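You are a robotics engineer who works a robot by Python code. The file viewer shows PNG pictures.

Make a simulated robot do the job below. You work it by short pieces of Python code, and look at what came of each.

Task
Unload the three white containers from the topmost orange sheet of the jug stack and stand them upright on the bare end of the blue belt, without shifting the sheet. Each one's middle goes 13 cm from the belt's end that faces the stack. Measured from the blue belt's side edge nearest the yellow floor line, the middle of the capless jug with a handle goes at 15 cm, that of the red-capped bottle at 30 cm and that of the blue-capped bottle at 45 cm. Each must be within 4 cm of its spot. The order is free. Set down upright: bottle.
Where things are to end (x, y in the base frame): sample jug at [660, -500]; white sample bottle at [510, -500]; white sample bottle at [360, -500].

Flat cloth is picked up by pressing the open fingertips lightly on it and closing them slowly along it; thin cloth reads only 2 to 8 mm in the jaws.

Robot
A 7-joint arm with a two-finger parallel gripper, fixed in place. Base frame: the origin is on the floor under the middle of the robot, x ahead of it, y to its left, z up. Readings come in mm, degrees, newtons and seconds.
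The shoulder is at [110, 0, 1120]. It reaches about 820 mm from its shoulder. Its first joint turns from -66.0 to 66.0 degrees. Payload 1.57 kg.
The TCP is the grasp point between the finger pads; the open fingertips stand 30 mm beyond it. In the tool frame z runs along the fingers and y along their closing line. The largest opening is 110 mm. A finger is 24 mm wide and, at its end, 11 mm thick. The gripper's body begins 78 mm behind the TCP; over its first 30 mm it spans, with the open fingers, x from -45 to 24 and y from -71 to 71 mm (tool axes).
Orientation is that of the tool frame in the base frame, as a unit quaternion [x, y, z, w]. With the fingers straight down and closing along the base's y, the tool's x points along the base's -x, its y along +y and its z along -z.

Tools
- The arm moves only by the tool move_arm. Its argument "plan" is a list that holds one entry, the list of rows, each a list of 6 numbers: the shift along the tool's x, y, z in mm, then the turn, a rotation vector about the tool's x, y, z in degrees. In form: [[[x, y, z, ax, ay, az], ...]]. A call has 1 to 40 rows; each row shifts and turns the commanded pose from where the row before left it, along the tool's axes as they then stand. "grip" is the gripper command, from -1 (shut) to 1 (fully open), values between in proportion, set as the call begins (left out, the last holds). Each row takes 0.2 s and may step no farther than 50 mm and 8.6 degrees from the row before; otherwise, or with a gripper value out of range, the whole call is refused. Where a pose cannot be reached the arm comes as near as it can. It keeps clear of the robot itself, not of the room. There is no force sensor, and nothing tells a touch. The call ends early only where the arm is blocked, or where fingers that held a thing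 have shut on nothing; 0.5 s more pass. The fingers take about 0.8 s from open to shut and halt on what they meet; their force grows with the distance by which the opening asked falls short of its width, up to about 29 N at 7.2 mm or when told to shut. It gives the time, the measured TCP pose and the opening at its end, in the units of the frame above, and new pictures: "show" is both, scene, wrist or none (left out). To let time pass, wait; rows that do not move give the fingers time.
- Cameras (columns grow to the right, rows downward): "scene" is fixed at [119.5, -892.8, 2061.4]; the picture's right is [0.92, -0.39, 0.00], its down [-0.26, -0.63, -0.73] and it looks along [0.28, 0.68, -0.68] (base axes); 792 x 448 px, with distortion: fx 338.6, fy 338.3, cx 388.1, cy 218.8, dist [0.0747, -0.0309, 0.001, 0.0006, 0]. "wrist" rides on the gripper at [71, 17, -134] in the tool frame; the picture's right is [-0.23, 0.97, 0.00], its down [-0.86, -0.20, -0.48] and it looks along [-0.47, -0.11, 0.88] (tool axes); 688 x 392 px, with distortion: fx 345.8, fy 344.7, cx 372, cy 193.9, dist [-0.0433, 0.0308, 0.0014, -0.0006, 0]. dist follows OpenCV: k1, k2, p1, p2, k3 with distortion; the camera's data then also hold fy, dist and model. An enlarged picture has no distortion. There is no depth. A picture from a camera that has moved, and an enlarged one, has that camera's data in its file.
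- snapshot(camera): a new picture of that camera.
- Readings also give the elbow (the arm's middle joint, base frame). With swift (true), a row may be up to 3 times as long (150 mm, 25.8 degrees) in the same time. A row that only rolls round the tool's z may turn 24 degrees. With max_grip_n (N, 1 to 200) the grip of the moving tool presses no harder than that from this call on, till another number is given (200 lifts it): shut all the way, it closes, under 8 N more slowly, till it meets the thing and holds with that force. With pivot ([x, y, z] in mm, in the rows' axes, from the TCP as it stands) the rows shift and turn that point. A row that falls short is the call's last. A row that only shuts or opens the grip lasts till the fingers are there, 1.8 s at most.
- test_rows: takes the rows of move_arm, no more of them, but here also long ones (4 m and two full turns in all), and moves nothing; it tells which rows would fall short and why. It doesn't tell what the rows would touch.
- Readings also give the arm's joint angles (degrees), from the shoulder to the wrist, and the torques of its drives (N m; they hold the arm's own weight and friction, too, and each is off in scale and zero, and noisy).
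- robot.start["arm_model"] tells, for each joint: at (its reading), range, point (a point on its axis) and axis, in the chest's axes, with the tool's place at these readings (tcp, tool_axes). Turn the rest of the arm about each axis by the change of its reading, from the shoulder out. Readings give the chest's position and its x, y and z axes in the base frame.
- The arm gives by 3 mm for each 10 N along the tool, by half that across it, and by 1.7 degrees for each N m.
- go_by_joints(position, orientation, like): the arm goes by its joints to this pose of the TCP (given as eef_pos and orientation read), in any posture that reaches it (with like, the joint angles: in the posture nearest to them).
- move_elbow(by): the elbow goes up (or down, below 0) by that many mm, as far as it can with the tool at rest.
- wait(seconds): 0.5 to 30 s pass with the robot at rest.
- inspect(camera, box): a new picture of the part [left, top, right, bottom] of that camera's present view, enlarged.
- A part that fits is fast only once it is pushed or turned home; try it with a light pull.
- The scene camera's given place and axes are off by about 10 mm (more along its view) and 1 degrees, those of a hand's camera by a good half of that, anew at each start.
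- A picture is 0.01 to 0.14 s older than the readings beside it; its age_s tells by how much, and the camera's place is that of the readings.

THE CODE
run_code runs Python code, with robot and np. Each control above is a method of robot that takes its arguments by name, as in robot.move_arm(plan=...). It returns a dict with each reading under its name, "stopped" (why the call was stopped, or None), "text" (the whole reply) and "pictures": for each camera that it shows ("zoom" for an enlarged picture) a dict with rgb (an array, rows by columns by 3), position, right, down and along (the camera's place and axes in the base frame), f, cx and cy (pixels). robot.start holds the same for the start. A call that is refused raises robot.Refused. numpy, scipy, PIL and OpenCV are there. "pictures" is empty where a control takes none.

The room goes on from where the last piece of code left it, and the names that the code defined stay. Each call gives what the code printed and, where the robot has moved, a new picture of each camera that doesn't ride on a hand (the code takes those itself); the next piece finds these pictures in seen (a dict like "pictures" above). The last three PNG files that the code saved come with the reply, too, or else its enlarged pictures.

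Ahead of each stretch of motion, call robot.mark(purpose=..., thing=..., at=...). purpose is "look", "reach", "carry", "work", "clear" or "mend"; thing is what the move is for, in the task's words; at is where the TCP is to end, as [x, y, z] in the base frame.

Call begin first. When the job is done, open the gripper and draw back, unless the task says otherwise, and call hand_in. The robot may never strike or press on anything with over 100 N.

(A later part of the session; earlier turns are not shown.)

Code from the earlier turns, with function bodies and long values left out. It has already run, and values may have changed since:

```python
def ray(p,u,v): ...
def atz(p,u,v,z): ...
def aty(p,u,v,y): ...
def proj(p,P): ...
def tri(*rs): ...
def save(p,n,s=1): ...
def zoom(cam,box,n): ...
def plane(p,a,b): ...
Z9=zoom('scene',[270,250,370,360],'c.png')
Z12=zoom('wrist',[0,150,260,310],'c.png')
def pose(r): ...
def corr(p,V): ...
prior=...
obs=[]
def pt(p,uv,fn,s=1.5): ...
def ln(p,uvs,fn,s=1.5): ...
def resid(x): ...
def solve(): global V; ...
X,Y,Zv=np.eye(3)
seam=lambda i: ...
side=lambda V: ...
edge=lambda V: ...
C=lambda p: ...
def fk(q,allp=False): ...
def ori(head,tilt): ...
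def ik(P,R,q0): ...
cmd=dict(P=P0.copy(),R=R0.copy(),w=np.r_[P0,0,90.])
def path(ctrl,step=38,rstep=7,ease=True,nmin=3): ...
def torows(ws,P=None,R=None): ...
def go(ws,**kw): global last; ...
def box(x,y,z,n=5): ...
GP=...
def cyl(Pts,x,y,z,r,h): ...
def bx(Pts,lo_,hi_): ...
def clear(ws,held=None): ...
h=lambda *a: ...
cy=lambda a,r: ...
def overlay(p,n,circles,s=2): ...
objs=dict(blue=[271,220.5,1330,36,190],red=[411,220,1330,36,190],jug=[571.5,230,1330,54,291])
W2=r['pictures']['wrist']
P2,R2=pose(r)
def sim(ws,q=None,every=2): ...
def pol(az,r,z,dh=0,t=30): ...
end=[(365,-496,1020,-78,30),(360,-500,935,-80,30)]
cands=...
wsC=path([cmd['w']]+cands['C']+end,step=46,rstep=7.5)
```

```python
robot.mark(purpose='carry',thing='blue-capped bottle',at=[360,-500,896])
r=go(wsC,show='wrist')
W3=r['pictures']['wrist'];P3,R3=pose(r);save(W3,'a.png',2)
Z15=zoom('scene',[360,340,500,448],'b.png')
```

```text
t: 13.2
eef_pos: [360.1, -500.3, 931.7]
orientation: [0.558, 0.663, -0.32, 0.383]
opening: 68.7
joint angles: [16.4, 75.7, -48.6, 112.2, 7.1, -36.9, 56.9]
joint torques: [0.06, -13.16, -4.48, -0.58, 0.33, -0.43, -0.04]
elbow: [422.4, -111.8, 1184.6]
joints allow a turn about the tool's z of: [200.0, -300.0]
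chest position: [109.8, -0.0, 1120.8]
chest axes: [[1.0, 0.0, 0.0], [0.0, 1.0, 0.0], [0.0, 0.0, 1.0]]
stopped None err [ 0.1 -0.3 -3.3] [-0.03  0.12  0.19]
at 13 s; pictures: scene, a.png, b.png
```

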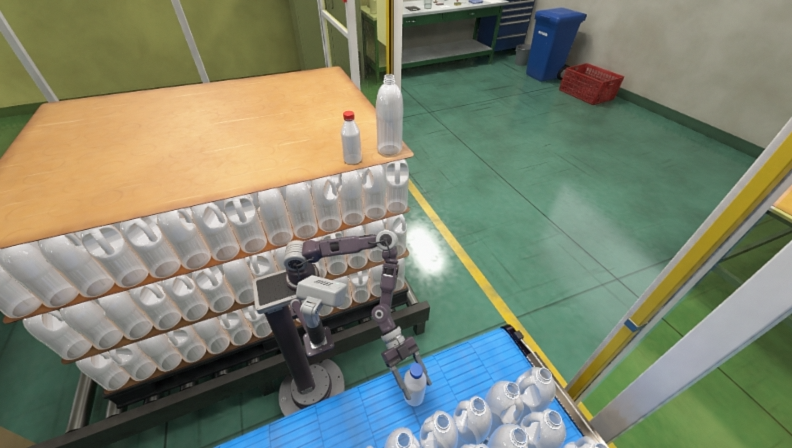

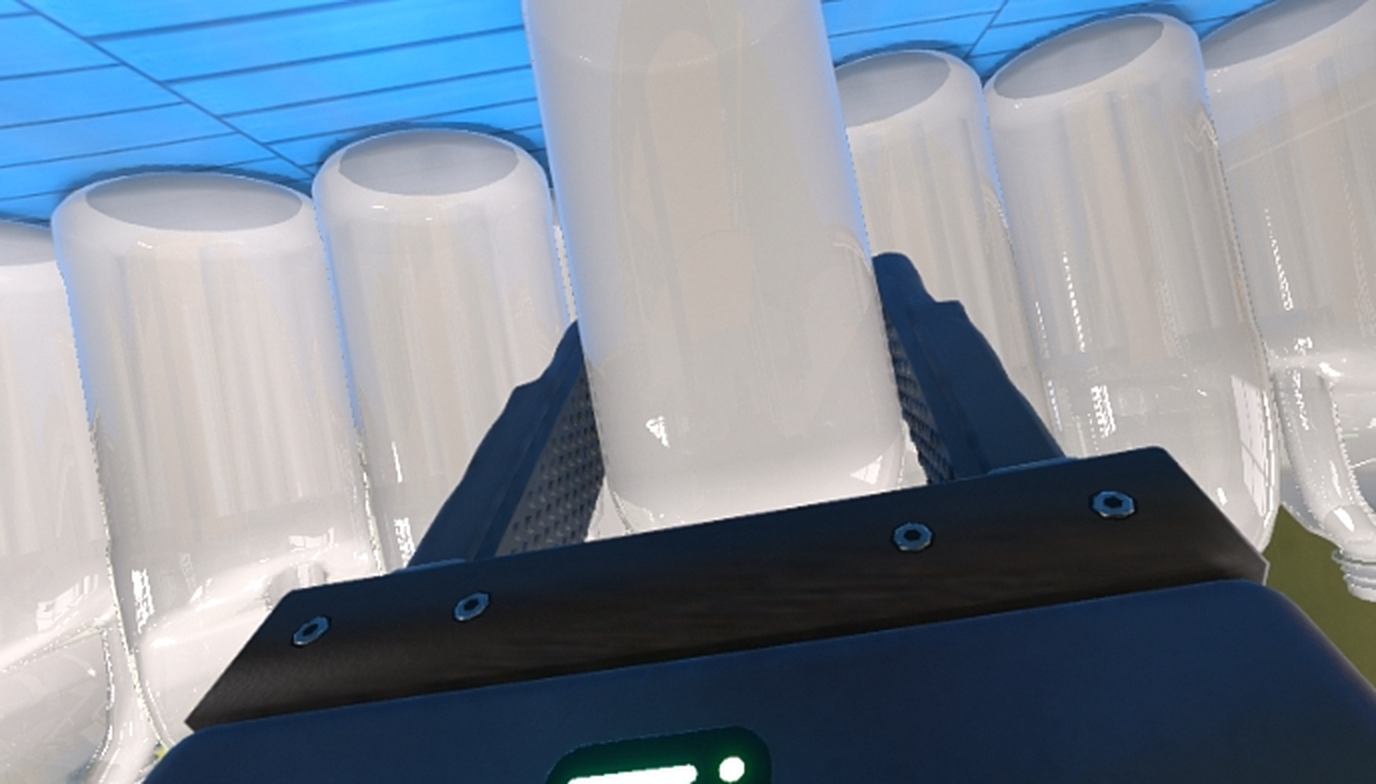

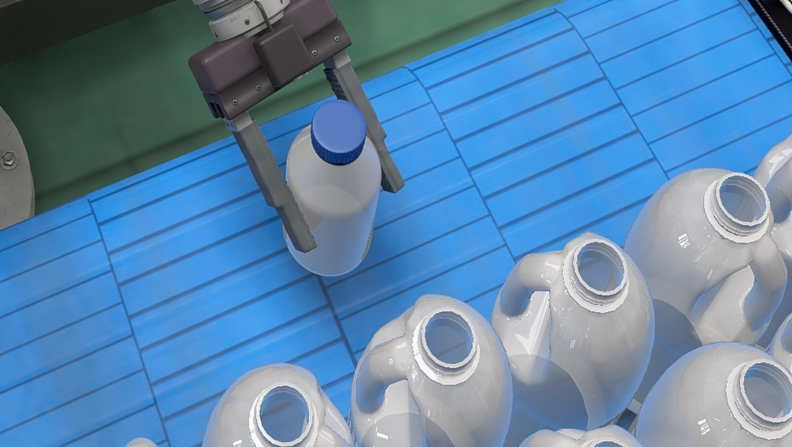

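```python
ln(W3,h((57,39),(185,102),(310,173)),seam(1),.8);ln(W3,h((1004,2),(969,56)),seam(3),.8)
ln(W2,h((277,0),(200,148),(120,305)),edge,.7)
ln(W2,h((322,210),(366,460),(526,200),(550,340)),cy('r','br'),.8)
ln(W2,h((222,390),(240,490)),cy('j','jr'),1.5)
pt(Z15,(338,124),lambda V:P3+R3@R2.T@(np.array([V['bx'],V['by'],V['zs']+V['bh']])-P2),1.5)
ln(Z15,[(442,118),(516,260)],seam(1),1);ln(Z15,[(323,285),(355,362)],seam(2),1);ln(Z15,[(103,240),(168,440)],seam(3),1);ln(Z15,[(591,53),(668,177)],seam(0),1)
prior.update(k0=(460,30),k1=(566,30),ky0=(-665,30),ky1=(-665,30))
pt(W3,h((428,163))[0],lambda V:(V['k0'],V['ky0'],V['zb']+1),1.5);pt(W3,h((193,202))[0],lambda V:(V['k1'],V['ky1'],V['zb']+1),1.5)
pt(Z15,(600,265),lambda V:(V['k0'],V['ky0'],V['zb']+V['jh']),2);pt(Z15,(742,198),lambda V:(V['k1'],V['ky1'],V['zb']+V['jh']),2)
pt(Z12,(165,63),lambda V:(V['k0'],V['ky0'],V['zb']+1),2);pt(Z12,(237,158),lambda V:(V['k1'],V['ky1'],V['zb']+1),2)
solve()
print('touch z',P2[2]-V['zs']+V['zb'])
```

```text
wa=-4.04±0.12, wb=1.27±0.13, wc=-0.44±0.13, wx=1.65±0.73, wy=-29.43±0.62, wz=-0.38±0.78, sa=-5.03±0.19, sb=-0.47±0.10, sc=2.29±0.14, sx=13.93±1.95, sy=349.68±3.36, sz=-162.55±2.15, zb=1017.50±1.07, xA=498.42±1.20, ds=99.70±0.31, zs=1329.63±1.15, ye=140.06±0.94, yaw=0.05±0.00, rb=129.26±2.90, hb=150.44±8.40, xe=621.51±2.15, xs=486.94±2.23, yf=798.38±10.05, bx=205.73±0.82, by=101.62±1.35, rx=314.43±1.11, ry=153.36±1.07, jx=426.84±1.46, jy=177.83±1.50, br=19.62±0.24, jr=34.33±0.54, bh=173.39±1.31, jh=213.44±1.56, k0=349.57±1.31, k1=394.61±1.44, ky0=-370.32±1.85, ky1=-352.46±1.76
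[ 41.3 -24.  -12.1  40.3  -8.3   1.4 -10.6  -9.5  -1.8 -10.6  -9.5  -3.4  -1.6  -5.7   0.5  -2.1   3.6   0.5   6.4   5.    8.3   7.8  -7.5  -7.   -3.2  -3.4
   3.1   0.8   7.4   4.8   1.8   0.   13.2  12.2   0.4  -1.3  -2.2  -3.    2.5  -6.1 -10.9   6.4   1.3  -2.2  -4.8  -5.1  -6.9  11.4   9.5 -14.5   6.5   8.9
  22.9   4.9  11.1   1.   -2.6 -10.2  -6.8  -6.   -3.7   9.6  13.6 -11.8  -9.7   3.9   0.4   7.9   9.   -1.7  -3.6   6.4   6.5  -8.9 -10.1  12.8  14.7   3.
   1.2   3.9   6.8  -0.3  -2.8  -0.4   2.4  -9.8  -2.2  -5.7   3.7   8.9  16.4   6.1  -1.8   1.3   2.7   7.   11.9 -21.2 -19.5   9.    7.8   6.2  -9.1  -8.4
   5.1   3.8  -6.1  -6.1  -8.6 -49.6 -16.1   0.   -4.4   1.9   0.5   8.6   5.6  -3.7  -8.7  15.5 -26.7  47.5  29.4 -34.8  37.7 -11.1  36.5   1.5 -22.6  45.2
  -3.6  -9.3  -1.5  -0.6 -16.2   0.6  -6.2]
touch z 1113.1749945469223
at 13 s; pictures: none, as the robot has not moved
```

```python
allobs=list(obs);n0=[i for i,o in enumerate(obs) if o[1] is W3][0]
obs[:]=allobs[:n0];solve();x=np.array([V[k] for k in prior])
for o in allobs[n0:]:
    obs[:]=[o];print(o[0],o[2],resid(x)[len(prior):].round(1))
obs[:]=allobs[:n0]
print({k:v for k,v in W3.items() if k!='rgb'},P3,P2)
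```

```text
wa=1.03±0.23, wb=-0.78±0.12, wc=-0.46±0.14, wx=2.74±0.76, wy=2.58±1.08, wz=-8.30±1.20, sa=0.28±0.18, sb=0.23±0.09, sc=0.91±0.18, sx=-2.80±3.66, sy=-3.32±5.63, sz=0.86±3.53, zb=801.84±5.85, xA=649.31±2.97, ds=152.02±0.97, zs=1328.57±1.82, ye=148.44±1.85, yaw=-0.00±0.00, rb=156.27±2.92, hb=31.83±8.02, xe=812.57±3.81, xs=651.12±3.36, yf=1247.64±16.64, bx=270.92±1.27, by=220.59±1.97, rx=410.75±1.48, ry=219.99±1.68, jx=571.43±2.08, jy=229.74±2.36, br=35.35±0.30, jr=50.63±0.58, bh=190.68±2.00, jh=291.58±2.37, k0=460.00±30.00, k1=566.00±30.00, ky0=-665.00±30.00, ky1=-665.00±30.00
[ 0.2 -0.1 -0.  -0.1 -0.1 -0.1  0.2 -1.2 -0.6  0.2  0.2  0.1  0.6 -0.8 -0.3  0.   0.3 -0.6  0.5  1.2 -0.4 -0.7 -0.  -0.8 -0.1  0.5  1.1  0.7 -0.5 -0.8 -0.5
 -0.6  0.3  0.5  0.7 -0.4 -0.7 -0.4  0.6 -0.5 -0.1  0.4 -0.3 -0.4 -0.2 -0.2 -0.7  1.  -0.8  1.1 -0.3  1.1  0.3 -0.1 -0.1  0.3  0.6  0.1  0.2  0.1  0.8  0.6
  0.3  0.3 -0.5  0.1 -0.4 -0.3  0.1 -0.4  0.1  0.4 -0.4 -0.   0.4  0.1  0.4 -0.1  0.4 -0.2  0.2  0.  -0.3  0.   0.1  0.1  0.   0.1 -0.2  0.  -0.1  0.4 -0.2
 -0. ]
l (28.25, 19.25) [249.4]
l (92.25, 50.75) [249.7]
l (154.75, 86.25) [249.8]
l (501.75, 0.75) [-260.6]
l (484.25, 27.75) [-260.5]
l (138.25, -0.25) [3.3]
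l (99.75, 73.75) [2.8]
l (59.75, 152.25) [2.4]
l (160.75, 104.75) [-0.5]
l (182.75, 229.75) [-0.9]
l (262.75, 99.75) [0.2]
l (274.75, 169.75) [-0.3]
l (110.75, 194.75) [-0.1]
l (119.75, 244.75) [-0.4]
p (338, 124) [ 0.3 -0.   0.1]
l (442, 118) [-1.2]
l (516, 260) [-1.6]
l (323, 285) [-1.2]
l (355, 362) [-0.9]
l (103, 240) [-1.]
l (168, 440) [-0.9]
l (591, 53) [-0.7]
l (668, 177) [-1.3]
p (213.75, 81.25) [132.6 -38.5 -14.2]
p (96.25, 100.75) [ 208.7 -119.1  -48.8]
p (600, 265) [1.1 1.4 0.7]
p (742, 198) [1.  1.2 0.7]
p (165, 63) [ 3.3  0.9 -0.1]
p (237, 158) [3.1 0.7 0.6]
{'position': array([ 350. , -349.2,  937.5]), 'right': array([0.9782, 0.0557, 0.1999]), 'down': array([-0.1972, -0.0516,  0.979 ]), 'along': array([ 0.0648, -0.9971, -0.0396]), 'f': 345.8, 'cx': 372.0, 'cy': 193.9, 'fy': 344.7, 'dist': array([-0.0433,  0.0308,  0.0014, -0.0006,  0.    ]), 'model': 'radial', 'age_s': 0.051, 'R': array([[-0.08391415,  0.98500633,  0.15073468],
       [ 0.49477711,  0.17249021, -0.85172926],
       [-0.86495897,  0.00310793, -0.50183296]])} [ 360.1 -500.3  931.7] [ 270.1  218.9 1425.3]
at 13 s; pictures: none, as the robot has not moved
```

```python
obs[:]=[o for o in allobs if o[1] is not W3]
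ln(W3,h((57,39),(185,102),(310,173)),seam(3),.8);ln(W3,h((1004,2),(969,56)),seam(1),.8)
pt(W3,h((1074,57))[0],lambda V:(V['k1'],V['ky1'],V['zb']+1),2)
solve()
print('touch z',P2[2]-V['zs']+V['zb'])
```

```text
wa=1.01±0.12, wb=-0.75±0.09, wc=-0.42±0.08, wx=2.85±0.71, wy=2.87±0.81, wz=-9.24±0.80, sa=0.32±0.16, sb=0.23±0.08, sc=0.79±0.11, sx=-5.11±2.49, sy=-3.56±3.48, sz=0.25±3.11, zb=800.34±0.92, xA=649.30±1.04, ds=152.34±0.39, zs=1326.54±1.06, ye=150.80±0.91, yaw=-0.00±0.00, rb=156.10±2.90, hb=33.71±7.54, xe=812.35±2.06, xs=653.41±2.48, yf=1258.37±13.66, bx=270.96±1.01, by=220.80±1.40, rx=411.04±1.28, ry=220.21±1.04, jx=571.82±1.63, jy=229.67±1.41, br=35.39±0.25, jr=50.66±0.54, bh=192.37±1.15, jh=293.42±1.48, k0=454.00±1.71, k1=560.70±1.57, ky0=-668.92±2.61, ky1=-667.14±2.43
[ 0.4  0.   0.1 -0.  -0.  -0.   0.2 -1.4 -0.6  0.3  0.2  0.1  1.1 -0.2  0.1  0.6  0.6 -0.1  0.7  1.6 -0.3 -0.7  0.1 -0.8 -0.1  0.5  1.1  0.5 -0.7 -1.  -0.4
 -0.3  0.2  0.3  0.8 -0.2 -0.6 -0.4  0.7 -1.  -0.6  0.3 -0.1 -0.1 -0.4 -0.4 -0.8  1.  -0.9  1.5 -0.5  0.9  0.4 -0.1 -0.  -0.3  0.  -0.3 -0.4 -0.4  0.3  0.9
  0.7  0.2 -0.5  0.6 -0.1 -0.2  0.2 -0.4  0.1  0.4 -0.3 -0.1  0.3  0.2  0.5 -0.1  0.4 -0.2  0.1  0.  -0.2  0.   0.1  0.  -0.  -0.1 -0.2 -0.  -0.1  0.4 -0.1
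  0.1  0.9  0.4  0.3 -0.  -0.4  0.1 -0.5  0.1 -0.2  1.3 -0.1  0.3 -0.6 -0.7 -0.5 -0.1 -0.7 -0.3  0.1 -0.3 -0.5 -0.1 -0.2 -0.3  0.7  0.1  0.5  0.1  0.   0.7
  0.1  0.2  3.  -0.5 -1.6  1.  -0.6 -0.4 -0.9  1.3]
touch z 899.099879459375
at 13 s; pictures: none, as the robot has not moved
```

```python
ws=path([cmd['w'],(360,-500,899,-80,30)],step=12)
r=go(ws,show='wrist')
W4=r['pictures']['wrist'];P4,R4=pose(r);save(W4,'a.png',2)
Z16=zoom('scene',[370,345,460,420],'b.png')
```

```text
t: 14.7
eef_pos: [360.1, -499.4, 897.6]
orientation: [0.558, 0.663, -0.32, 0.383]
opening: 68.7
joint angles: [16.8, 81.3, -46.9, 109.5, 11.4, -38.4, 57.0]
joint torques: [-0.03, -11.82, -3.47, -0.43, 0.11, -0.07, -0.01]
elbow: [425.9, -114.8, 1152.9]
joints allow a turn about the tool's z of: [200.0, -300.0]
chest position: [109.8, -0.0, 1120.8]
chest axes: [[1.0, 0.0, 0.0], [0.0, 1.0, 0.0], [0.0, 0.0, 1.0]]
stopped None err [ 0.1  0.6 -1.4] [-0.03  0.12  0.19]
at 15 s; pictures: scene, a.png, b.png
```

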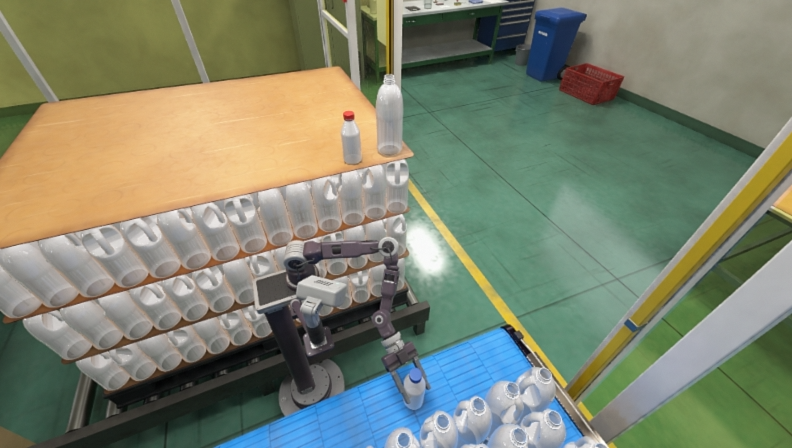

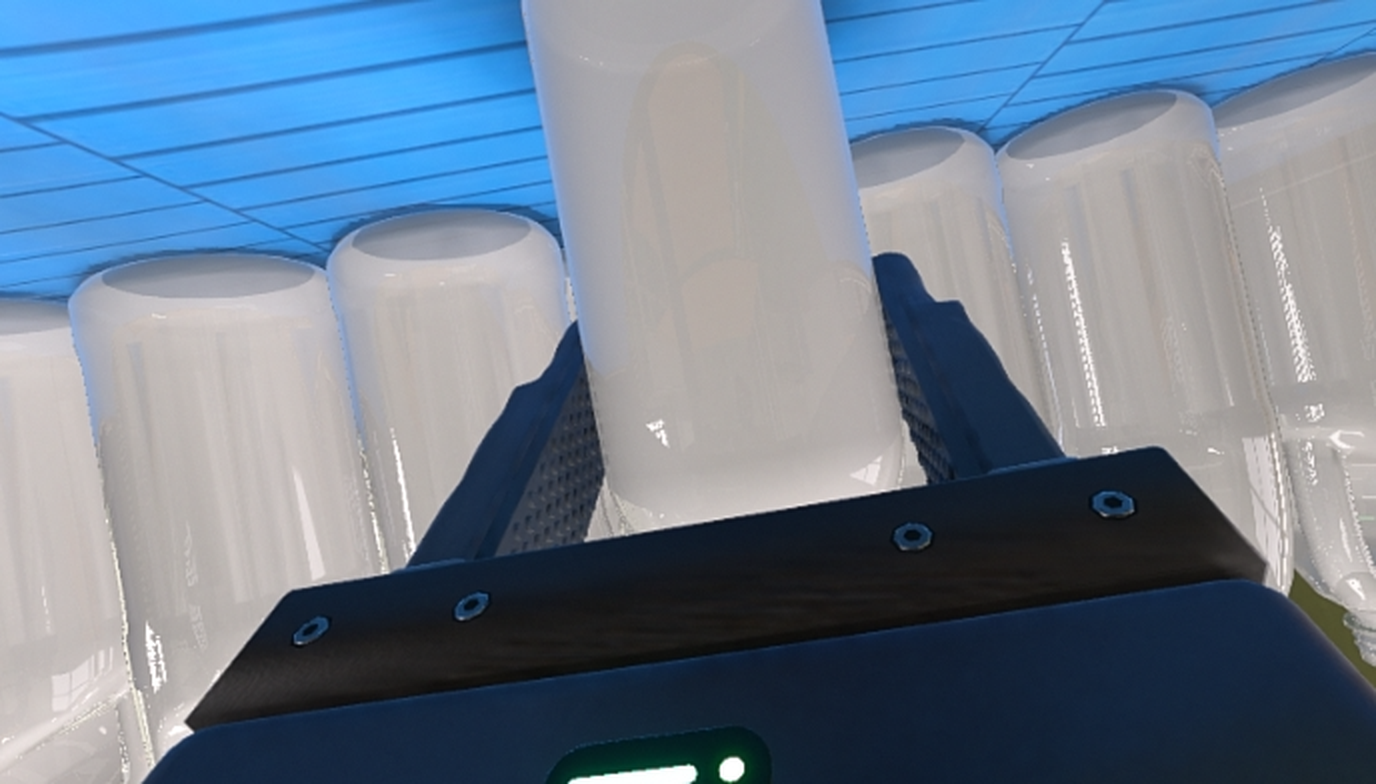

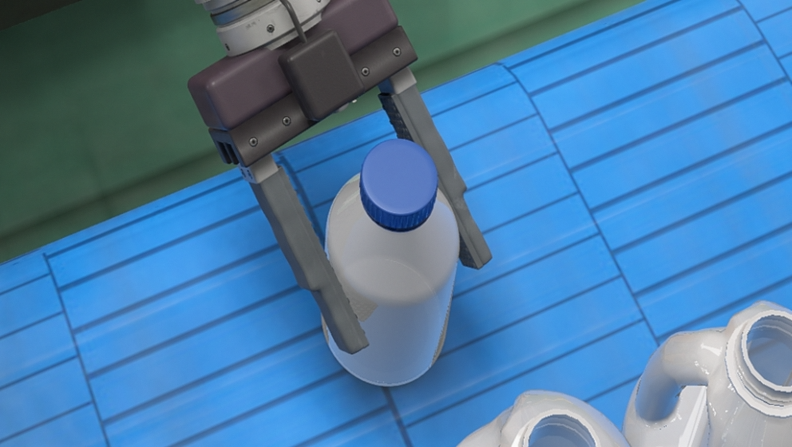

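```python
robot.mark(purpose='clear',thing='blue-capped bottle',at=[380,-440,1060])
r=go([cmd['w']],grip=1)
objs['blue']=[360,-501,800,36,191];objs['red']=[411,220,1328,36,191];objs['jug']=[571.8,229.7,1328,54,292]
import inspect as _i
HB=((60,-440,1000),(215,-270,1450))
def clear(ws,held=None):
    out={}
    for w in ws:
        Pts=GP@ori(*w[3:5]).T+w[:3]
        if held:
            nm,dz=held;r=objs[nm][3];a=np.linspace(0,6.28,16)
            Pts=np.vstack([Pts]+[np.c_[w[0]+r*np.cos(a),w[1]+r*np.sin(a),np.full(16,w[2]-hh)] for hh in np.linspace(0,dz,10)])
        d=dict(stack=bx(Pts,(-700,147,0),(655,1230,1328)),head=bx(Pts,*HB),beltjugs=bx(Pts,(-500,-1500,0),(740,-612,1092)),belt=bx(Pts,(-700,-1500,0),(860,-365,800)))
        for k,o in objs.items():
            if not held or k!=held[0]: d[k]=min(cyl(Pts,*o[:4],o[4]-50),cyl(Pts,*o[:3],22,o[4]))
        for k,v in d.items(): out.setdefault(k,[]).append(int(v))
    for k,v in out.items():
        if min(v)<120: print(k,[a if a<120 else '' for a in v].__repr__().replace("''",'.'))
def sim(ws,q=None,every=3):
    q=np.array(last['joint angles']) if q is None else q
    for i,w in enumerate(ws):
        q,e=ik(w[:3],ori(*w[3:5]),q);pts=fk(q,True)[2]
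        L=np.vstack([np.linspace(pts[1],pts[3],12),np.linspace(pts[3],pts[4],4),np.linspace(pts[4],pts[5],10)])
        if i%every==0 or i==len(ws)-1: print(i,w.round(),q.round(),round(e,1),'elb',pts[3].round(),'head',int(bx(L,*HB)),'stack',int(bx(L,(-700,143,0),(650,1230,1331))))
    return q
def back(w,d,dz=0): return (w[0]-d*np.cos(np.radians(w[3])),w[1]-d*np.sin(np.radians(w[3])),w[2]+dz,w[3],w[4])
G=(411.6,221,1426,38,30)
ws=path([cmd['w'],back(cmd['w'],45,60),(375,-440,1080,-72,30),pol(-45,570,1180,-4),pol(-24,510,1340),pol(2,330,1440,2),back(G,150,20),back(G,70,5),G],step=46,rstep=7.5)
print(len(ws),robot.test_rows(plan=[torows(ws)])['text']);clear(ws);sim(ws)
Z16=zoom('scene',[370,345,460,420],'b.png')
```

```text
t: 15.7
eef_pos: [360.0, -498.5, 896.5]
orientation: [0.558, 0.663, -0.321, 0.383]
opening: 109.9
joint angles: [16.8, 81.5, -46.9, 109.5, 11.6, -38.4, 57.0]
joint torques: [-0.13, -13.07, -4.58, -0.48, 0.36, -0.4, -0.03]
elbow: [424.8, -117.0, 1154.5]
joints allow a turn about the tool's z of: [200.0, -300.0]
chest position: [109.8, -0.0, 1120.8]
chest axes: [[1.0, 0.0, 0.0], [0.0, 1.0, 0.0], [0.0, 0.0, 1.0]]
stopped None err [ 0.   1.5 -2.5] [0.05 0.06 0.14]
28 every row is in reach
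stack [., ., ., ., ., ., ., ., ., ., ., ., ., ., ., ., ., ., ., 103, 90, 87, 88, 85, 79, 75, 73, 72]
head [48, 44, 40, 42, 50, 63, 80, 88, 98, 108, 118, ., ., ., ., ., ., ., ., ., ., ., ., ., ., ., ., .]
beltjugs [75, 89, 106, 115, ., ., ., ., ., ., ., ., ., ., ., ., ., ., ., ., ., ., ., ., ., ., ., .]
belt [83, 107, ., ., ., ., ., ., ., ., ., ., ., ., ., ., ., ., ., ., ., ., ., ., ., ., ., .]
blue [18, 17, 16, 19, 42, 77, 112, ., ., ., ., ., ., ., ., ., ., ., ., ., ., ., ., ., ., ., ., .]
red [., ., ., ., ., ., ., ., ., ., ., ., ., ., ., ., ., ., ., 111, 72, 47, 48, 48, 27, 18, 18, 18]
jug [., ., ., ., ., ., ., ., ., ., ., ., ., ., ., ., ., ., ., ., ., ., ., ., 114, 78, 56, 48]
0 [ 359. -493.  909.  -80.   30.] [ 16.  80. -47. 112.  11. -39.  57.] 0.0 elb [ 426. -110. 1163.] head 108 stack 143
3 [ 370. -448. 1017.  -75.   30.] [  8.  60. -53. 126.   1. -38.  52.] 0.0 elb [ 403.  -63. 1276.] head 104 stack 143
6 [ 442. -419. 1126.  -61.   30.] [  1.  39. -56. 121. -17. -26.  48.] 0.0 elb [ 332.  -25. 1374.] head 129 stack 143
9 [ 518. -353. 1215.  -44.   30.] [ -4.  21. -47. 114. -33. -10.  47.] 0.0 elb [ 248.  -11. 1429.] head 166 stack 143
12 [ 546. -251. 1299.  -30.   30.] [  7.   4. -16. 106. -25.  12.  29.] 0.0 elb [ 159.  -14. 1454.] head 189 stack 143
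15 [ 522. -138. 1368.  -15.   30.] [ -2.  -8. -10. 100. -14.  29.  15.] 0.0 elb [  88.   -5. 1458.] head 216 stack 143
18 [ 457.  -29. 1416.    1.   30.] [-11. -21.  -3.  97. -10.  44.  10.] 0.0 elb [  19.  -19. 1445.] head 253 stack 143
21 [ 369.   70. 1441.   21.   30.] [-22. -30.   4.  94.  -3.  56.   6.] 0.0 elb [ -27.  -54. 1425.] head 232 stack 143
24 [ 359.  178. 1432.   38.   30.] [-30. -25.  10.  94.   1.  51.   4.] 0.0 elb [   4.  -55. 1436.] head 222 stack 143
27 [ 412.  221. 1426.   38.   30.] [-28. -15.  13.  90.  -1.  45.   6.] 0.0 elb [  51.  -25. 1452.] head 245 stack 143
at 16 s; pictures: scene, b.png
```

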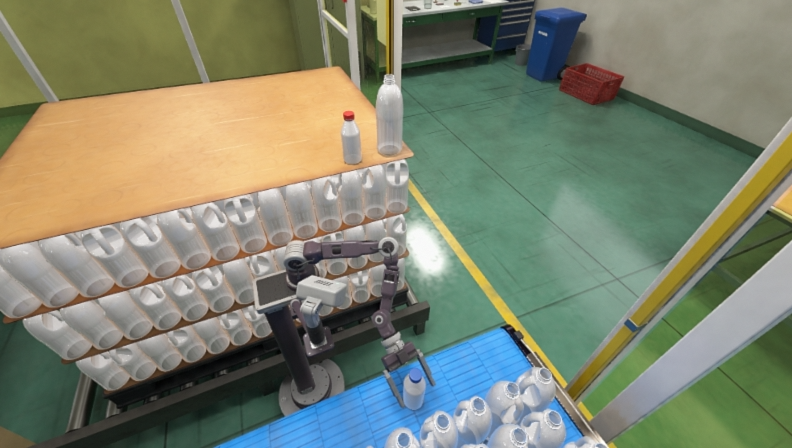

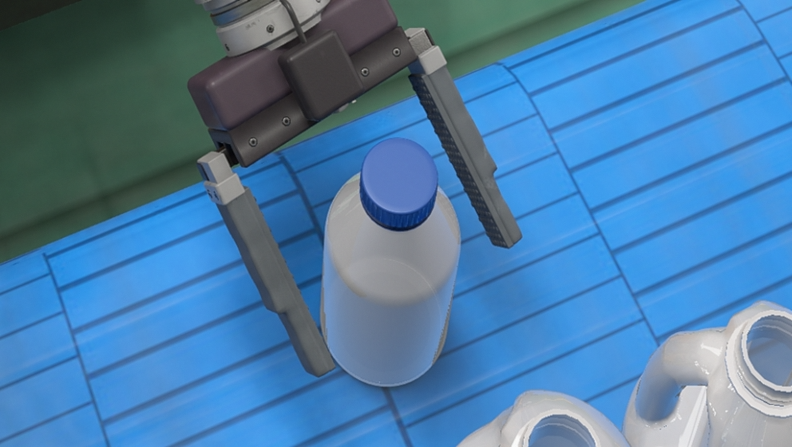

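```python
ws=path([cmd['w'],back(cmd['w'],45,60),(375,-440,1080,-72,30),pol(-45,570,1180,-4),pol(-24,510,1340),pol(2,340,1440,2),back(G,135,18),back(G,90,10)],step=46,rstep=7.5)
t=robot.test_rows(plan=[torows(ws)])['text'];print(len(ws),t);clear(ws)
assert 'every row' in t
robot.mark(purpose='reach',thing='red-capped bottle',at=[411,220,1426])
r=go(ws,show='wrist')
W5=r['pictures']['wrist'];P5,R5=pose(r)
cs=[(V['rx'],V['ry'],1328+z,r_) for z,r_ in [(0,V['br']),(120,V['br']),(191,19)]]+[(V['jx'],V['jy'],1328+z,r_) for z,r_ in [(0,45),(292,18)]]
overlay(W5,'a.png',cs)
Z17=zoom('scene',[372,68,408,98],'b.png')
```

```text
26 every row is in reach
stack [., ., ., ., ., ., ., ., ., ., ., ., ., ., ., ., ., ., ., 100, 86, 83, 86, 86, 84, 82]
head [48, 44, 40, 42, 50, 63, 79, 88, 98, 108, 118, ., ., ., ., ., ., ., ., ., ., ., ., ., ., .]
beltjugs [75, 89, 106, 115, ., ., ., ., ., ., ., ., ., ., ., ., ., ., ., ., ., ., ., ., ., .]
belt [83, 107, ., ., ., ., ., ., ., ., ., ., ., ., ., ., ., ., ., ., ., ., ., ., ., .]
blue [18, 17, 16, 19, 41, 77, 111, ., ., ., ., ., ., ., ., ., ., ., ., ., ., ., ., ., ., .]
red [., ., ., ., ., ., ., ., ., ., ., ., ., ., ., ., ., ., ., 111, 71, 42, 41, 49, 48, 42]
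t: 21.3
eef_pos: [342.3, 165.3, 1436.0]
orientation: [-0.282, 0.819, 0.162, 0.473]
opening: 109.9
joint angles: [-17.5, -28.2, 13.0, 91.4, 13.0, 56.3, -6.5]
joint torques: [-0.47, -0.31, -0.52, -3.05, -0.25, -0.77, -0.06]
elbow: [-19.6, -38.4, 1432.4]
joints allow a turn about the tool's z of: [210.0, -200.0]
chest position: [109.8, -0.0, 1120.8]
chest axes: [[1.0, 0.0, 0.0], [0.0, 1.0, 0.0], [0.0, 0.0, 1.0]]
stopped None err [ 1.6 -0.3  0. ] [ 0.08  0.01 -0.05]
at 21 s; pictures: scene, a.png, b.png
```

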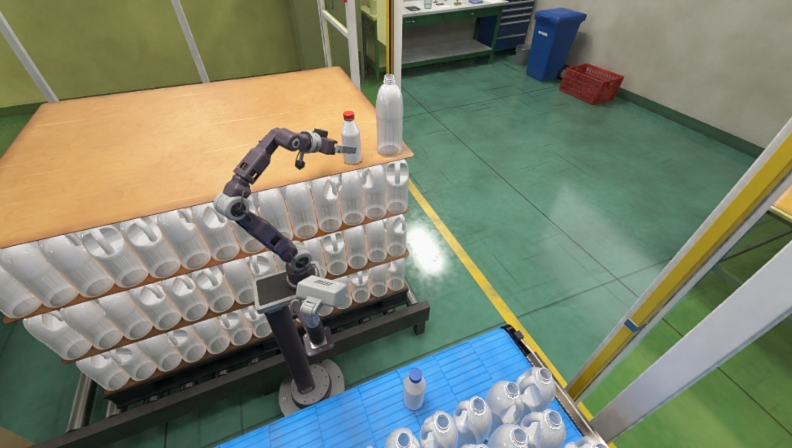

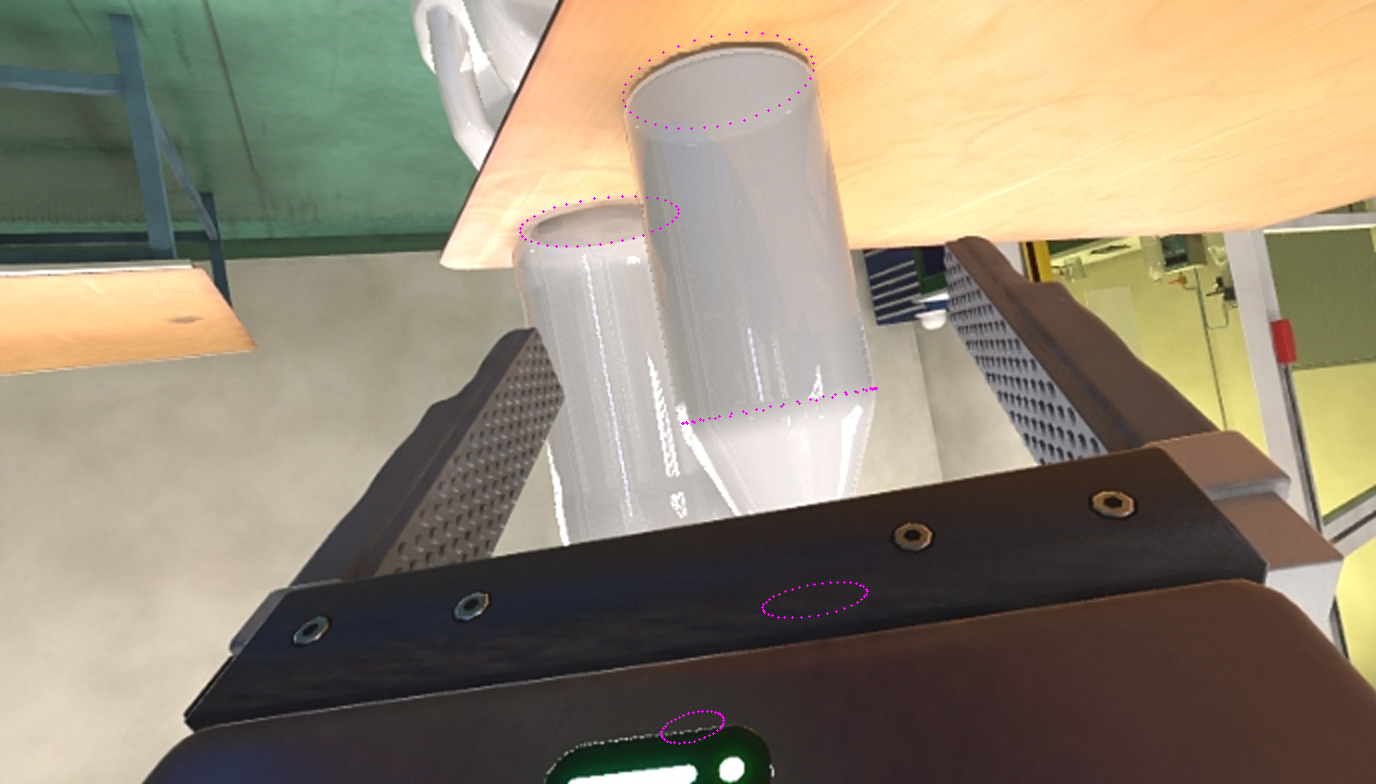

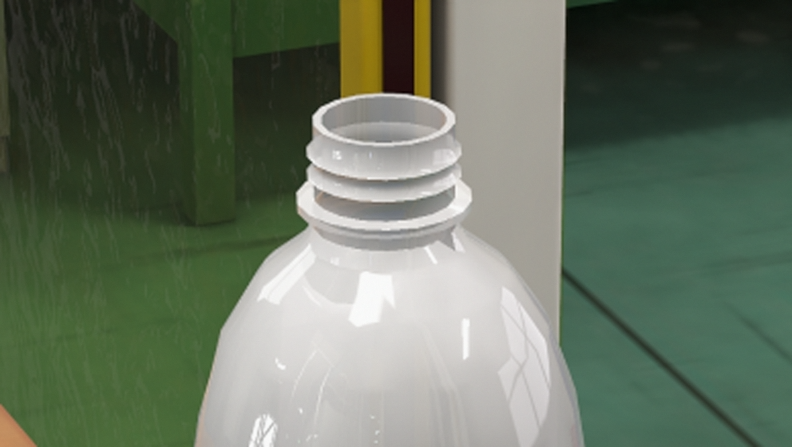

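```python
r=go(path([cmd['w'],G],step=28))
r=go([cmd['w']],grip=-1,show='wrist')
W6=r['pictures']['wrist'];P6,R6=pose(r);save(W6,'a.png',2)
wsR=path([cmd['w'],(409,218,1475,38,30),(420,150,1485,28,30),pol(0,420,1455),pol(-22,560,1340),pol(-42,630,1150,-3),(510,-496,1010,-66,30),(510,-500,935,-68,30)],step=46,rstep=7.5)
tail=np.array([(510,-500,z,-68,30) for z in (922,912,905,901,899.5)])
print(len(wsR),robot.test_rows(plan=[torows(np.vstack([wsR,tail]))])['text']);clear(np.vstack([wsR,tail]),('red',98));sim(wsR)
```

```text
t: 22.9
eef_pos: [412.1, 220.3, 1424.5]
orientation: [-0.282, 0.819, 0.162, 0.473]
opening: 109.9
joint angles: [-13.2, -15.6, 22.4, 87.9, 7.9, 46.5, -1.9]
joint torques: [-0.55, -3.4, -0.58, -3.14, -0.32, -0.76, -0.04]
elbow: [45.0, -6.0, 1450.1]
joints allow a turn about the tool's z of: [210.0, -190.0]
chest position: [109.8, -0.0, 1120.8]
chest axes: [[1.0, 0.0, 0.0], [0.0, 1.0, 0.0], [0.0, 0.0, 1.0]]
stopped None err [ 0.5 -0.7 -1.5] [ 0.08  0.01 -0.05]
t: 25.1
eef_pos: [412.1, 220.4, 1424.6]
orientation: [-0.281, 0.819, 0.163, 0.473]
opening: 68.5
joint angles: [-13.2, -15.6, 22.3, 87.9, 8.0, 46.5, -2.0]
joint torques: [-0.16, -3.15, -0.42, -3.27, -0.38, -0.73, -0.02]
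elbow: [45.0, -6.0, 1450.1]
joints allow a turn about the tool's z of: [210.0, -190.0]
chest position: [109.8, -0.0, 1120.8]
chest axes: [[1.0, 0.0, 0.0], [0.0, 1.0, 0.0], [0.0, 0.0, 1.0]]
stopped None err [ 0.5 -0.6 -1.4] [ 0.04 -0.04  0.1 ]
26 every row is in reach
stack [11, 36, 51, 50, 49, 69, 99, ., ., ., ., ., ., ., ., ., ., ., ., ., ., ., ., ., ., ., ., ., ., ., .]
beltjugs [., ., ., ., ., ., ., ., ., ., ., ., ., ., ., ., ., ., ., 116, 94, 78, 65, 59, 57, 56, 56, 56, 56, 56, 56]
belt [., ., ., ., ., ., ., ., ., ., ., ., ., ., ., ., ., ., ., ., ., ., 102, 67, 45, 37, 24, 14, 7, 3, 1]
blue [., ., ., ., ., ., ., ., ., ., ., ., ., ., ., ., ., ., ., ., ., 92, 63, 50, 39, 36, 35, 34, 33, 33, 33]
jug [49, 56, 70, 72, 61, 68, 94, ., ., ., ., ., ., ., ., ., ., ., ., ., ., ., ., ., ., ., ., ., ., ., .]
0 [ 411.  220. 1438.   38.   30.] [-13. -15.  22.  85.   7.  49.  -1.] 0.0 elb [  46.   -4. 1452.] head 265 stack 143
3 [ 443.  127. 1476.   23.   30.] [ -8. -14.  16.  75.   2.  58.   2.] 0.0 elb [  55.    0. 1454.] head 270 stack 142
6 [ 513.   15. 1450.    5.   30.] [ 1. -9. 11. 79. -4. 50.  7.] 0.0 elb [  85.    5. 1457.] head 270 stack 139
9 [ 572.  -96. 1400.  -10.   30.] [ 8. -0.  5. 84. -9. 37. 10.] 0.0 elb [ 135.   -1. 1457.] head 254 stack 143
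12 [ 604. -207. 1330.  -22.   30.] [ 13.   9.  -3.  89. -13.  22.  16.] 0.0 elb [ 189.  -19. 1448.] head 222 stack 143
15 [ 600. -312. 1245.  -33.   30.] [ 13.  20. -17.  95. -13.   6.  20.] 0.0 elb [ 246.  -39. 1427.] head 204 stack 143
18 [ 571. -403. 1149.  -46.   30.] [ 14.  35. -28.  98.  -5.  -9.  23.] 0.0 elb [ 313.  -65. 1382.] head 201 stack 143
21 [ 529. -472. 1041.  -60.   30.] [ 16.  54. -36.  95.   8. -17.  27.] 0.0 elb [ 380.  -94. 1299.] head 210 stack 143
24 [ 510. -499.  943.  -68.   30.] [ 16.  72. -39.  87.  20. -20.  32.] 0.0 elb [ 417. -109. 1207.] head 217 stack 143
25 [ 510. -500.  935.  -68.   30.] [ 16.  73. -40.  87.  20. -20.  32.] 0.0 elb [ 419. -109. 1199.] head 218 stack 143
at 25 s; pictures: scene, a.png
```

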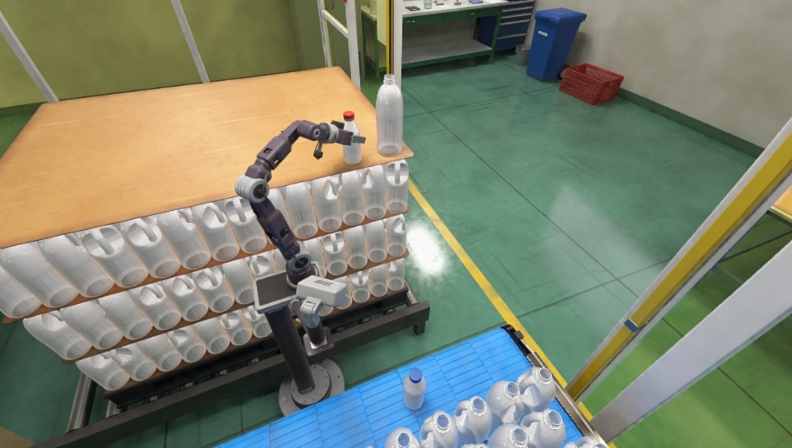

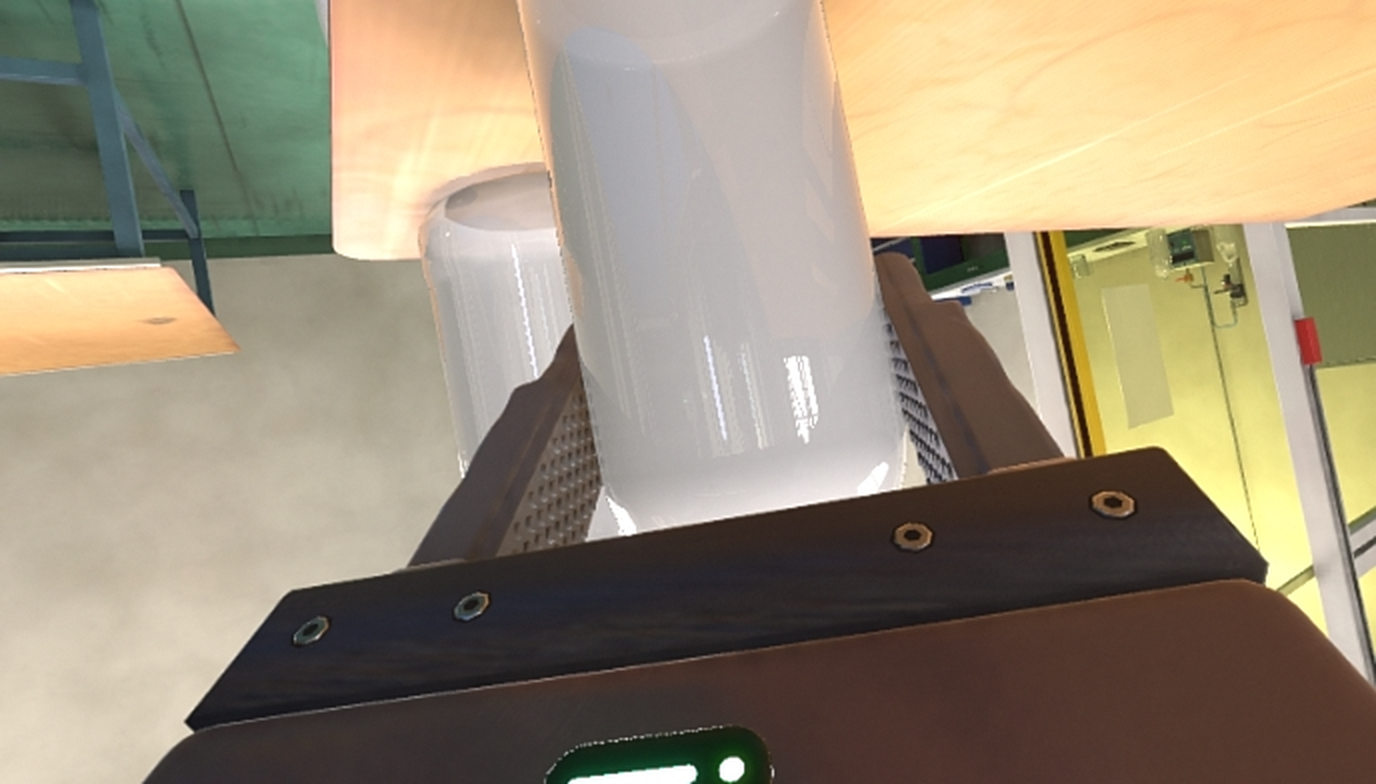

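```python
wsR=path([cmd['w'],(409,218,1475,38,30),(420,150,1485,28,30),pol(0,420,1455),pol(-22,560,1340),pol(-42,630,1150,-3),(510,-496,1010,-68,30),(510,-500,920,-70,30)],step=46,rstep=7.5)
t=robot.test_rows(plan=[torows(wsR)])['text'];print(t);assert 'every row' in t
robot.mark(purpose='carry',thing='red-capped bottle',at=[510,-500,897])
r=go(wsR,show='wrist')
W7=r['pictures']['wrist'];P7,R7=pose(r);save(W7,'a.png',2)
Z18=zoom('scene',[390,325,510,420],'b.png')
```

```text
every row is in reach
t: 30.8
eef_pos: [509.9, -499.4, 916.8]
orientation: [0.497, 0.71, -0.285, 0.411]
opening: 68.6
joint angles: [14.5, 77.5, -43.0, 85.1, 21.5, -18.4, 37.0]
joint torques: [0.09, -15.72, -4.16, -1.41, -0.13, -0.56, -0.03]
elbow: [428.4, -97.8, 1173.2]
joints allow a turn about the tool's z of: [230.0, -310.0]
chest position: [109.8, -0.0, 1120.8]
chest axes: [[1.0, 0.0, 0.0], [0.0, 1.0, 0.0], [0.0, 0.0, 1.0]]
stopped None err [-0.1  0.6 -3.2] [-0.23  0.02  0.12]
at 31 s; pictures: scene, a.png, b.png
```

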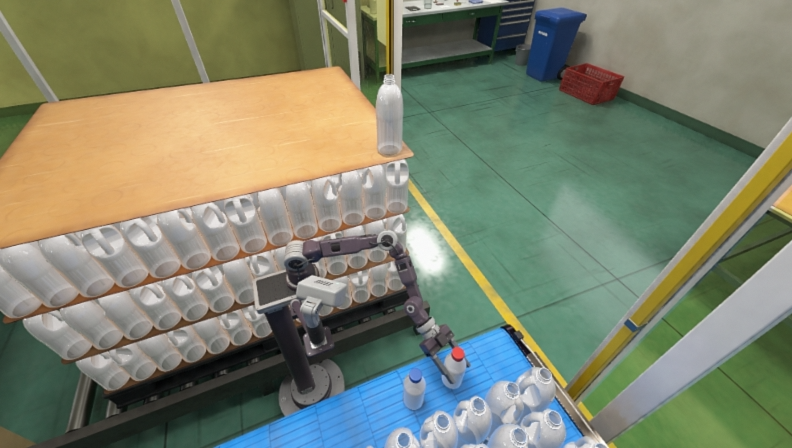

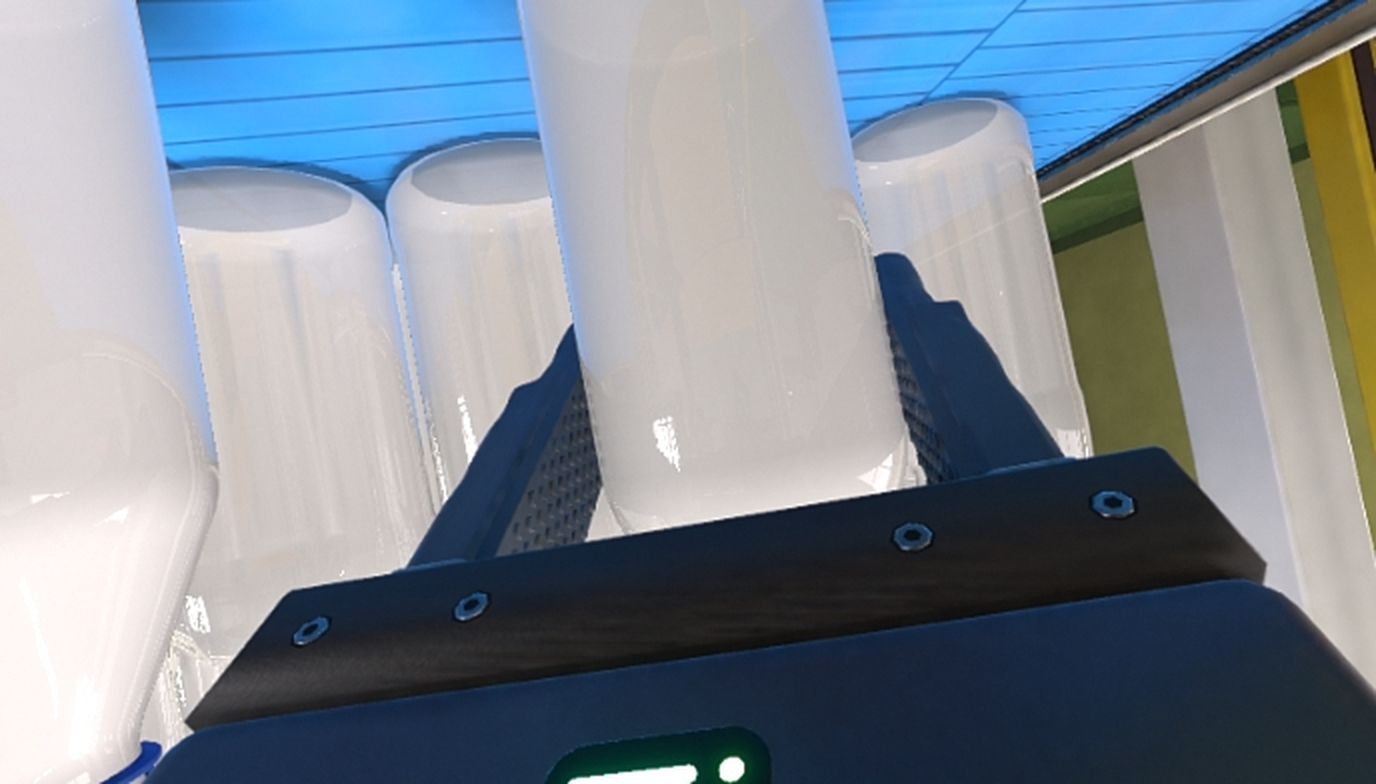

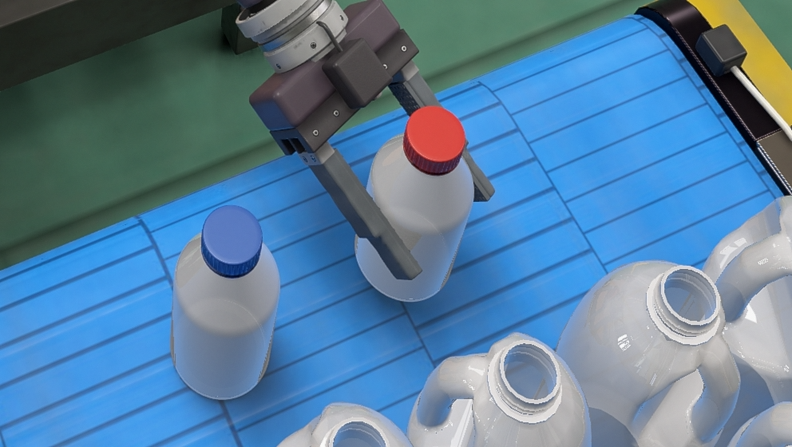

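```python
r=go(path([cmd['w'],(510,-500,898.3,-70,30)],step=10))
p=C(Z17);ax=(np.array([V['jx'],V['jy'],0]),Zv)
for nm,l,rr in [('rim',(313,119),(456,117)),('thr1',(306,152),(462,148)),('thr2',(306,175),(462,172)),('ring',(296,198),(472,194)),('neckbase',(309,226),(460,222))]:
    c=(np.array(l)+rr)/2;T,e=tri(ray(p,*c),ax);print(nm,T.round(1),np.round(e,1),np.linalg.norm(T-p['position'])*np.linalg.norm(ray(p,*l)[1]-ray(p,*rr)[1]))
```

```text
t: 32.2
eef_pos: [508.2, -500.2, 898.2]
orientation: [0.496, 0.71, -0.287, 0.41]
opening: 68.6
joint angles: [14.4, 80.8, -43.3, 83.4, 23.4, -19.0, 37.3]
joint torques: [-1.24, -11.64, -2.0, -0.87, -0.09, -0.12, 0.06]
elbow: [430.2, -101.8, 1152.8]
joints allow a turn about the tool's z of: [230.0, -310.0]
chest position: [109.7, -0.0, 1120.8]
chest axes: [[1.0, 0.0, 0.0001], [0.0, 1.0, 0.0], [-0.0001, 0.0, 1.0]]
stopped None err [-1.8 -0.2 -0.1] [-0.06 -0.04 -0.09]
rim [ 571.7  229.7 1621.4] [0.1 0.1] 32.88881215535648
thr1 [ 571.7  229.7 1614.1] [0.2 0.2] 36.03246589778333
thr2 [ 571.7  229.7 1608.8] [0.2 0.2] 36.13748578265578
ring [ 571.7  229.7 1603.6] [0.2 0.2] 40.890502557312544
neckbase [ 571.7  229.7 1597.1] [0.1 0.1] 35.21351528423335
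at 32 s; pictures: scene
```

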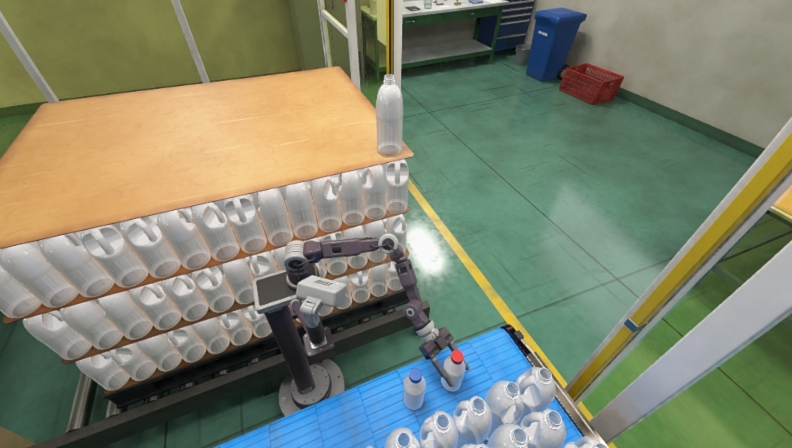

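```python
robot.mark(purpose='clear',thing='red-capped bottle',at=[505,-445,1060])
r=go([cmd['w']],grip=1)
objs['red']=[509,-500,800,36,191]
GJ=(571.8,229.7,1619,26,-6)
wsJ=path([cmd['w'],back(cmd['w'],45,60),(505,-435,1085,-63,29),pol(-37,600,1220,-2,24),pol(-17,550,1420,0,12),pol(8,440,1570,1,0),back(GJ,125,-3),back(GJ,80,0)],step=46,rstep=7.5)
ex=path([wsJ[-1],GJ],step=28)
t=robot.test_rows(plan=[torows(np.vstack([wsJ,ex]))])['text'];print(len(wsJ),t);clear(np.vstack([wsJ,ex]));sim(np.vstack([wsJ,ex]))
Z18=zoom('scene',[390,325,510,420],'b.png')
```

```text
t: 32.9
eef_pos: [509.6, -498.8, 895.1]
orientation: [0.496, 0.711, -0.285, 0.41]
opening: 109.9
joint angles: [14.6, 81.0, -43.0, 83.2, 23.3, -19.0, 37.3]
joint torques: [-0.46, -14.42, -4.58, -1.31, 0.0, -0.56, -0.03]
elbow: [429.0, -103.3, 1155.3]
joints allow a turn about the tool's z of: [230.0, -310.0]
chest position: [109.8, -0.0, 1120.8]
chest axes: [[1.0, 0.0, 0.0], [0.0, 1.0, 0.0], [0.0, 0.0, 1.0]]
stopped None err [-0.4  1.2 -3.2] [-0.26  0.12 -0.05]
27 would fall short: row 24 (row 24: joint 1, 3 at its end (1 is at the shoulder); short by 12.0 mm and 1.0 degrees; another posture of the arm reaches the last pose)
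beltjugs [65, 78, 95, 108, 117, ., ., ., ., ., ., ., ., ., ., ., ., ., ., ., ., ., ., ., ., ., ., ., ., ., ., ., .]
belt [82, 106, ., ., ., ., ., ., ., ., ., ., ., ., ., ., ., ., ., ., ., ., ., ., ., ., ., ., ., ., ., ., .]
blue [37, 38, 46, 64, 89, ., ., ., ., ., ., ., ., ., ., ., ., ., ., ., ., ., ., ., ., ., ., ., ., ., ., ., .]
red [17, 17, 16, 25, 45, 83, ., ., ., ., ., ., ., ., ., ., ., ., ., ., ., ., ., ., ., ., ., ., ., ., ., ., .]
jug [., ., ., ., ., ., ., ., ., ., ., ., ., ., ., ., ., ., ., 110, 72, 39, 19, 29, 43, 46, 44, 43, 39, 33, 34, 30, 27]
0 [ 508. -494.  908.  -70.   30.] [ 14.  79. -43.  86.  23. -19.  37.] 0.0 elb [ 430.  -97. 1166.] head 222 stack 143
3 [ 503. -447. 1014.  -66.   29.] [  8.  59. -43. 102.  15. -21.  33.] 0.0 elb [ 404.  -57. 1275.] head 204 stack 143
6 [ 540. -404. 1135.  -53.   27.] [  4.  39. -42. 105.   3. -16.  26.] 0.0 elb [ 337.  -33. 1368.] head 201 stack 143
9 [ 586. -333. 1239.  -38.   22.] [ -0.  24. -36. 103.  -7. -10.  22.] 0.0 elb [ 268.  -16. 1419.] head 207 stack 143
12 [ 611. -244. 1334.  -26.   17.] [-11.  13. -36.  99. -11.  -2.  19.] 0.0 elb [ 209.    3. 1443.] head 223 stack 141
15 [ 611. -144. 1423.  -15.   11.] [-43.   5. -56.  94. -17.   5.  21.] 0.0 elb [ 156.   12. 1455.] head 245 stack 135
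18 [ 583.  -39. 1500.   -2.    5.] [-24.  -6. -20.  95. -49.   9.  47.] 0.0 elb [ 103.  -13. 1458.] head 256 stack 143
21 [ 531.   67. 1564.   11.   -0.] [-34. -12. -12.  90. -47.  16.  43.] 0.0 elb [  76.  -30. 1455.] head 239 stack 143
24 [ 484.  171. 1612.   24.   -5.] [-42. -12.  -4.  83. -47.  18.  43.] 0.0 elb [  81.  -29. 1456.] head 241 stack 143
27 [ 505.  197. 1619.   26.   -6.] [-45.  -6.  -6.  76. -43.  18.  39.] 0.0 elb [ 106.   -8. 1458.] head 262 stack 143
30 [ 557.  223. 1619.   26.   -6.] [-41.   5.  -6.  62. -28.  19.  26.] 0.0 elb [ 155.   35. 1454.] head 270 stack 120
32 [ 572.  230. 1619.   26.   -6.] [-38.   8.  -4.  57. -25.  21.  23.] 0.0 elb [ 171.   46. 1450.] head 270 stack 113
at 33 s; pictures: scene, b.png
```

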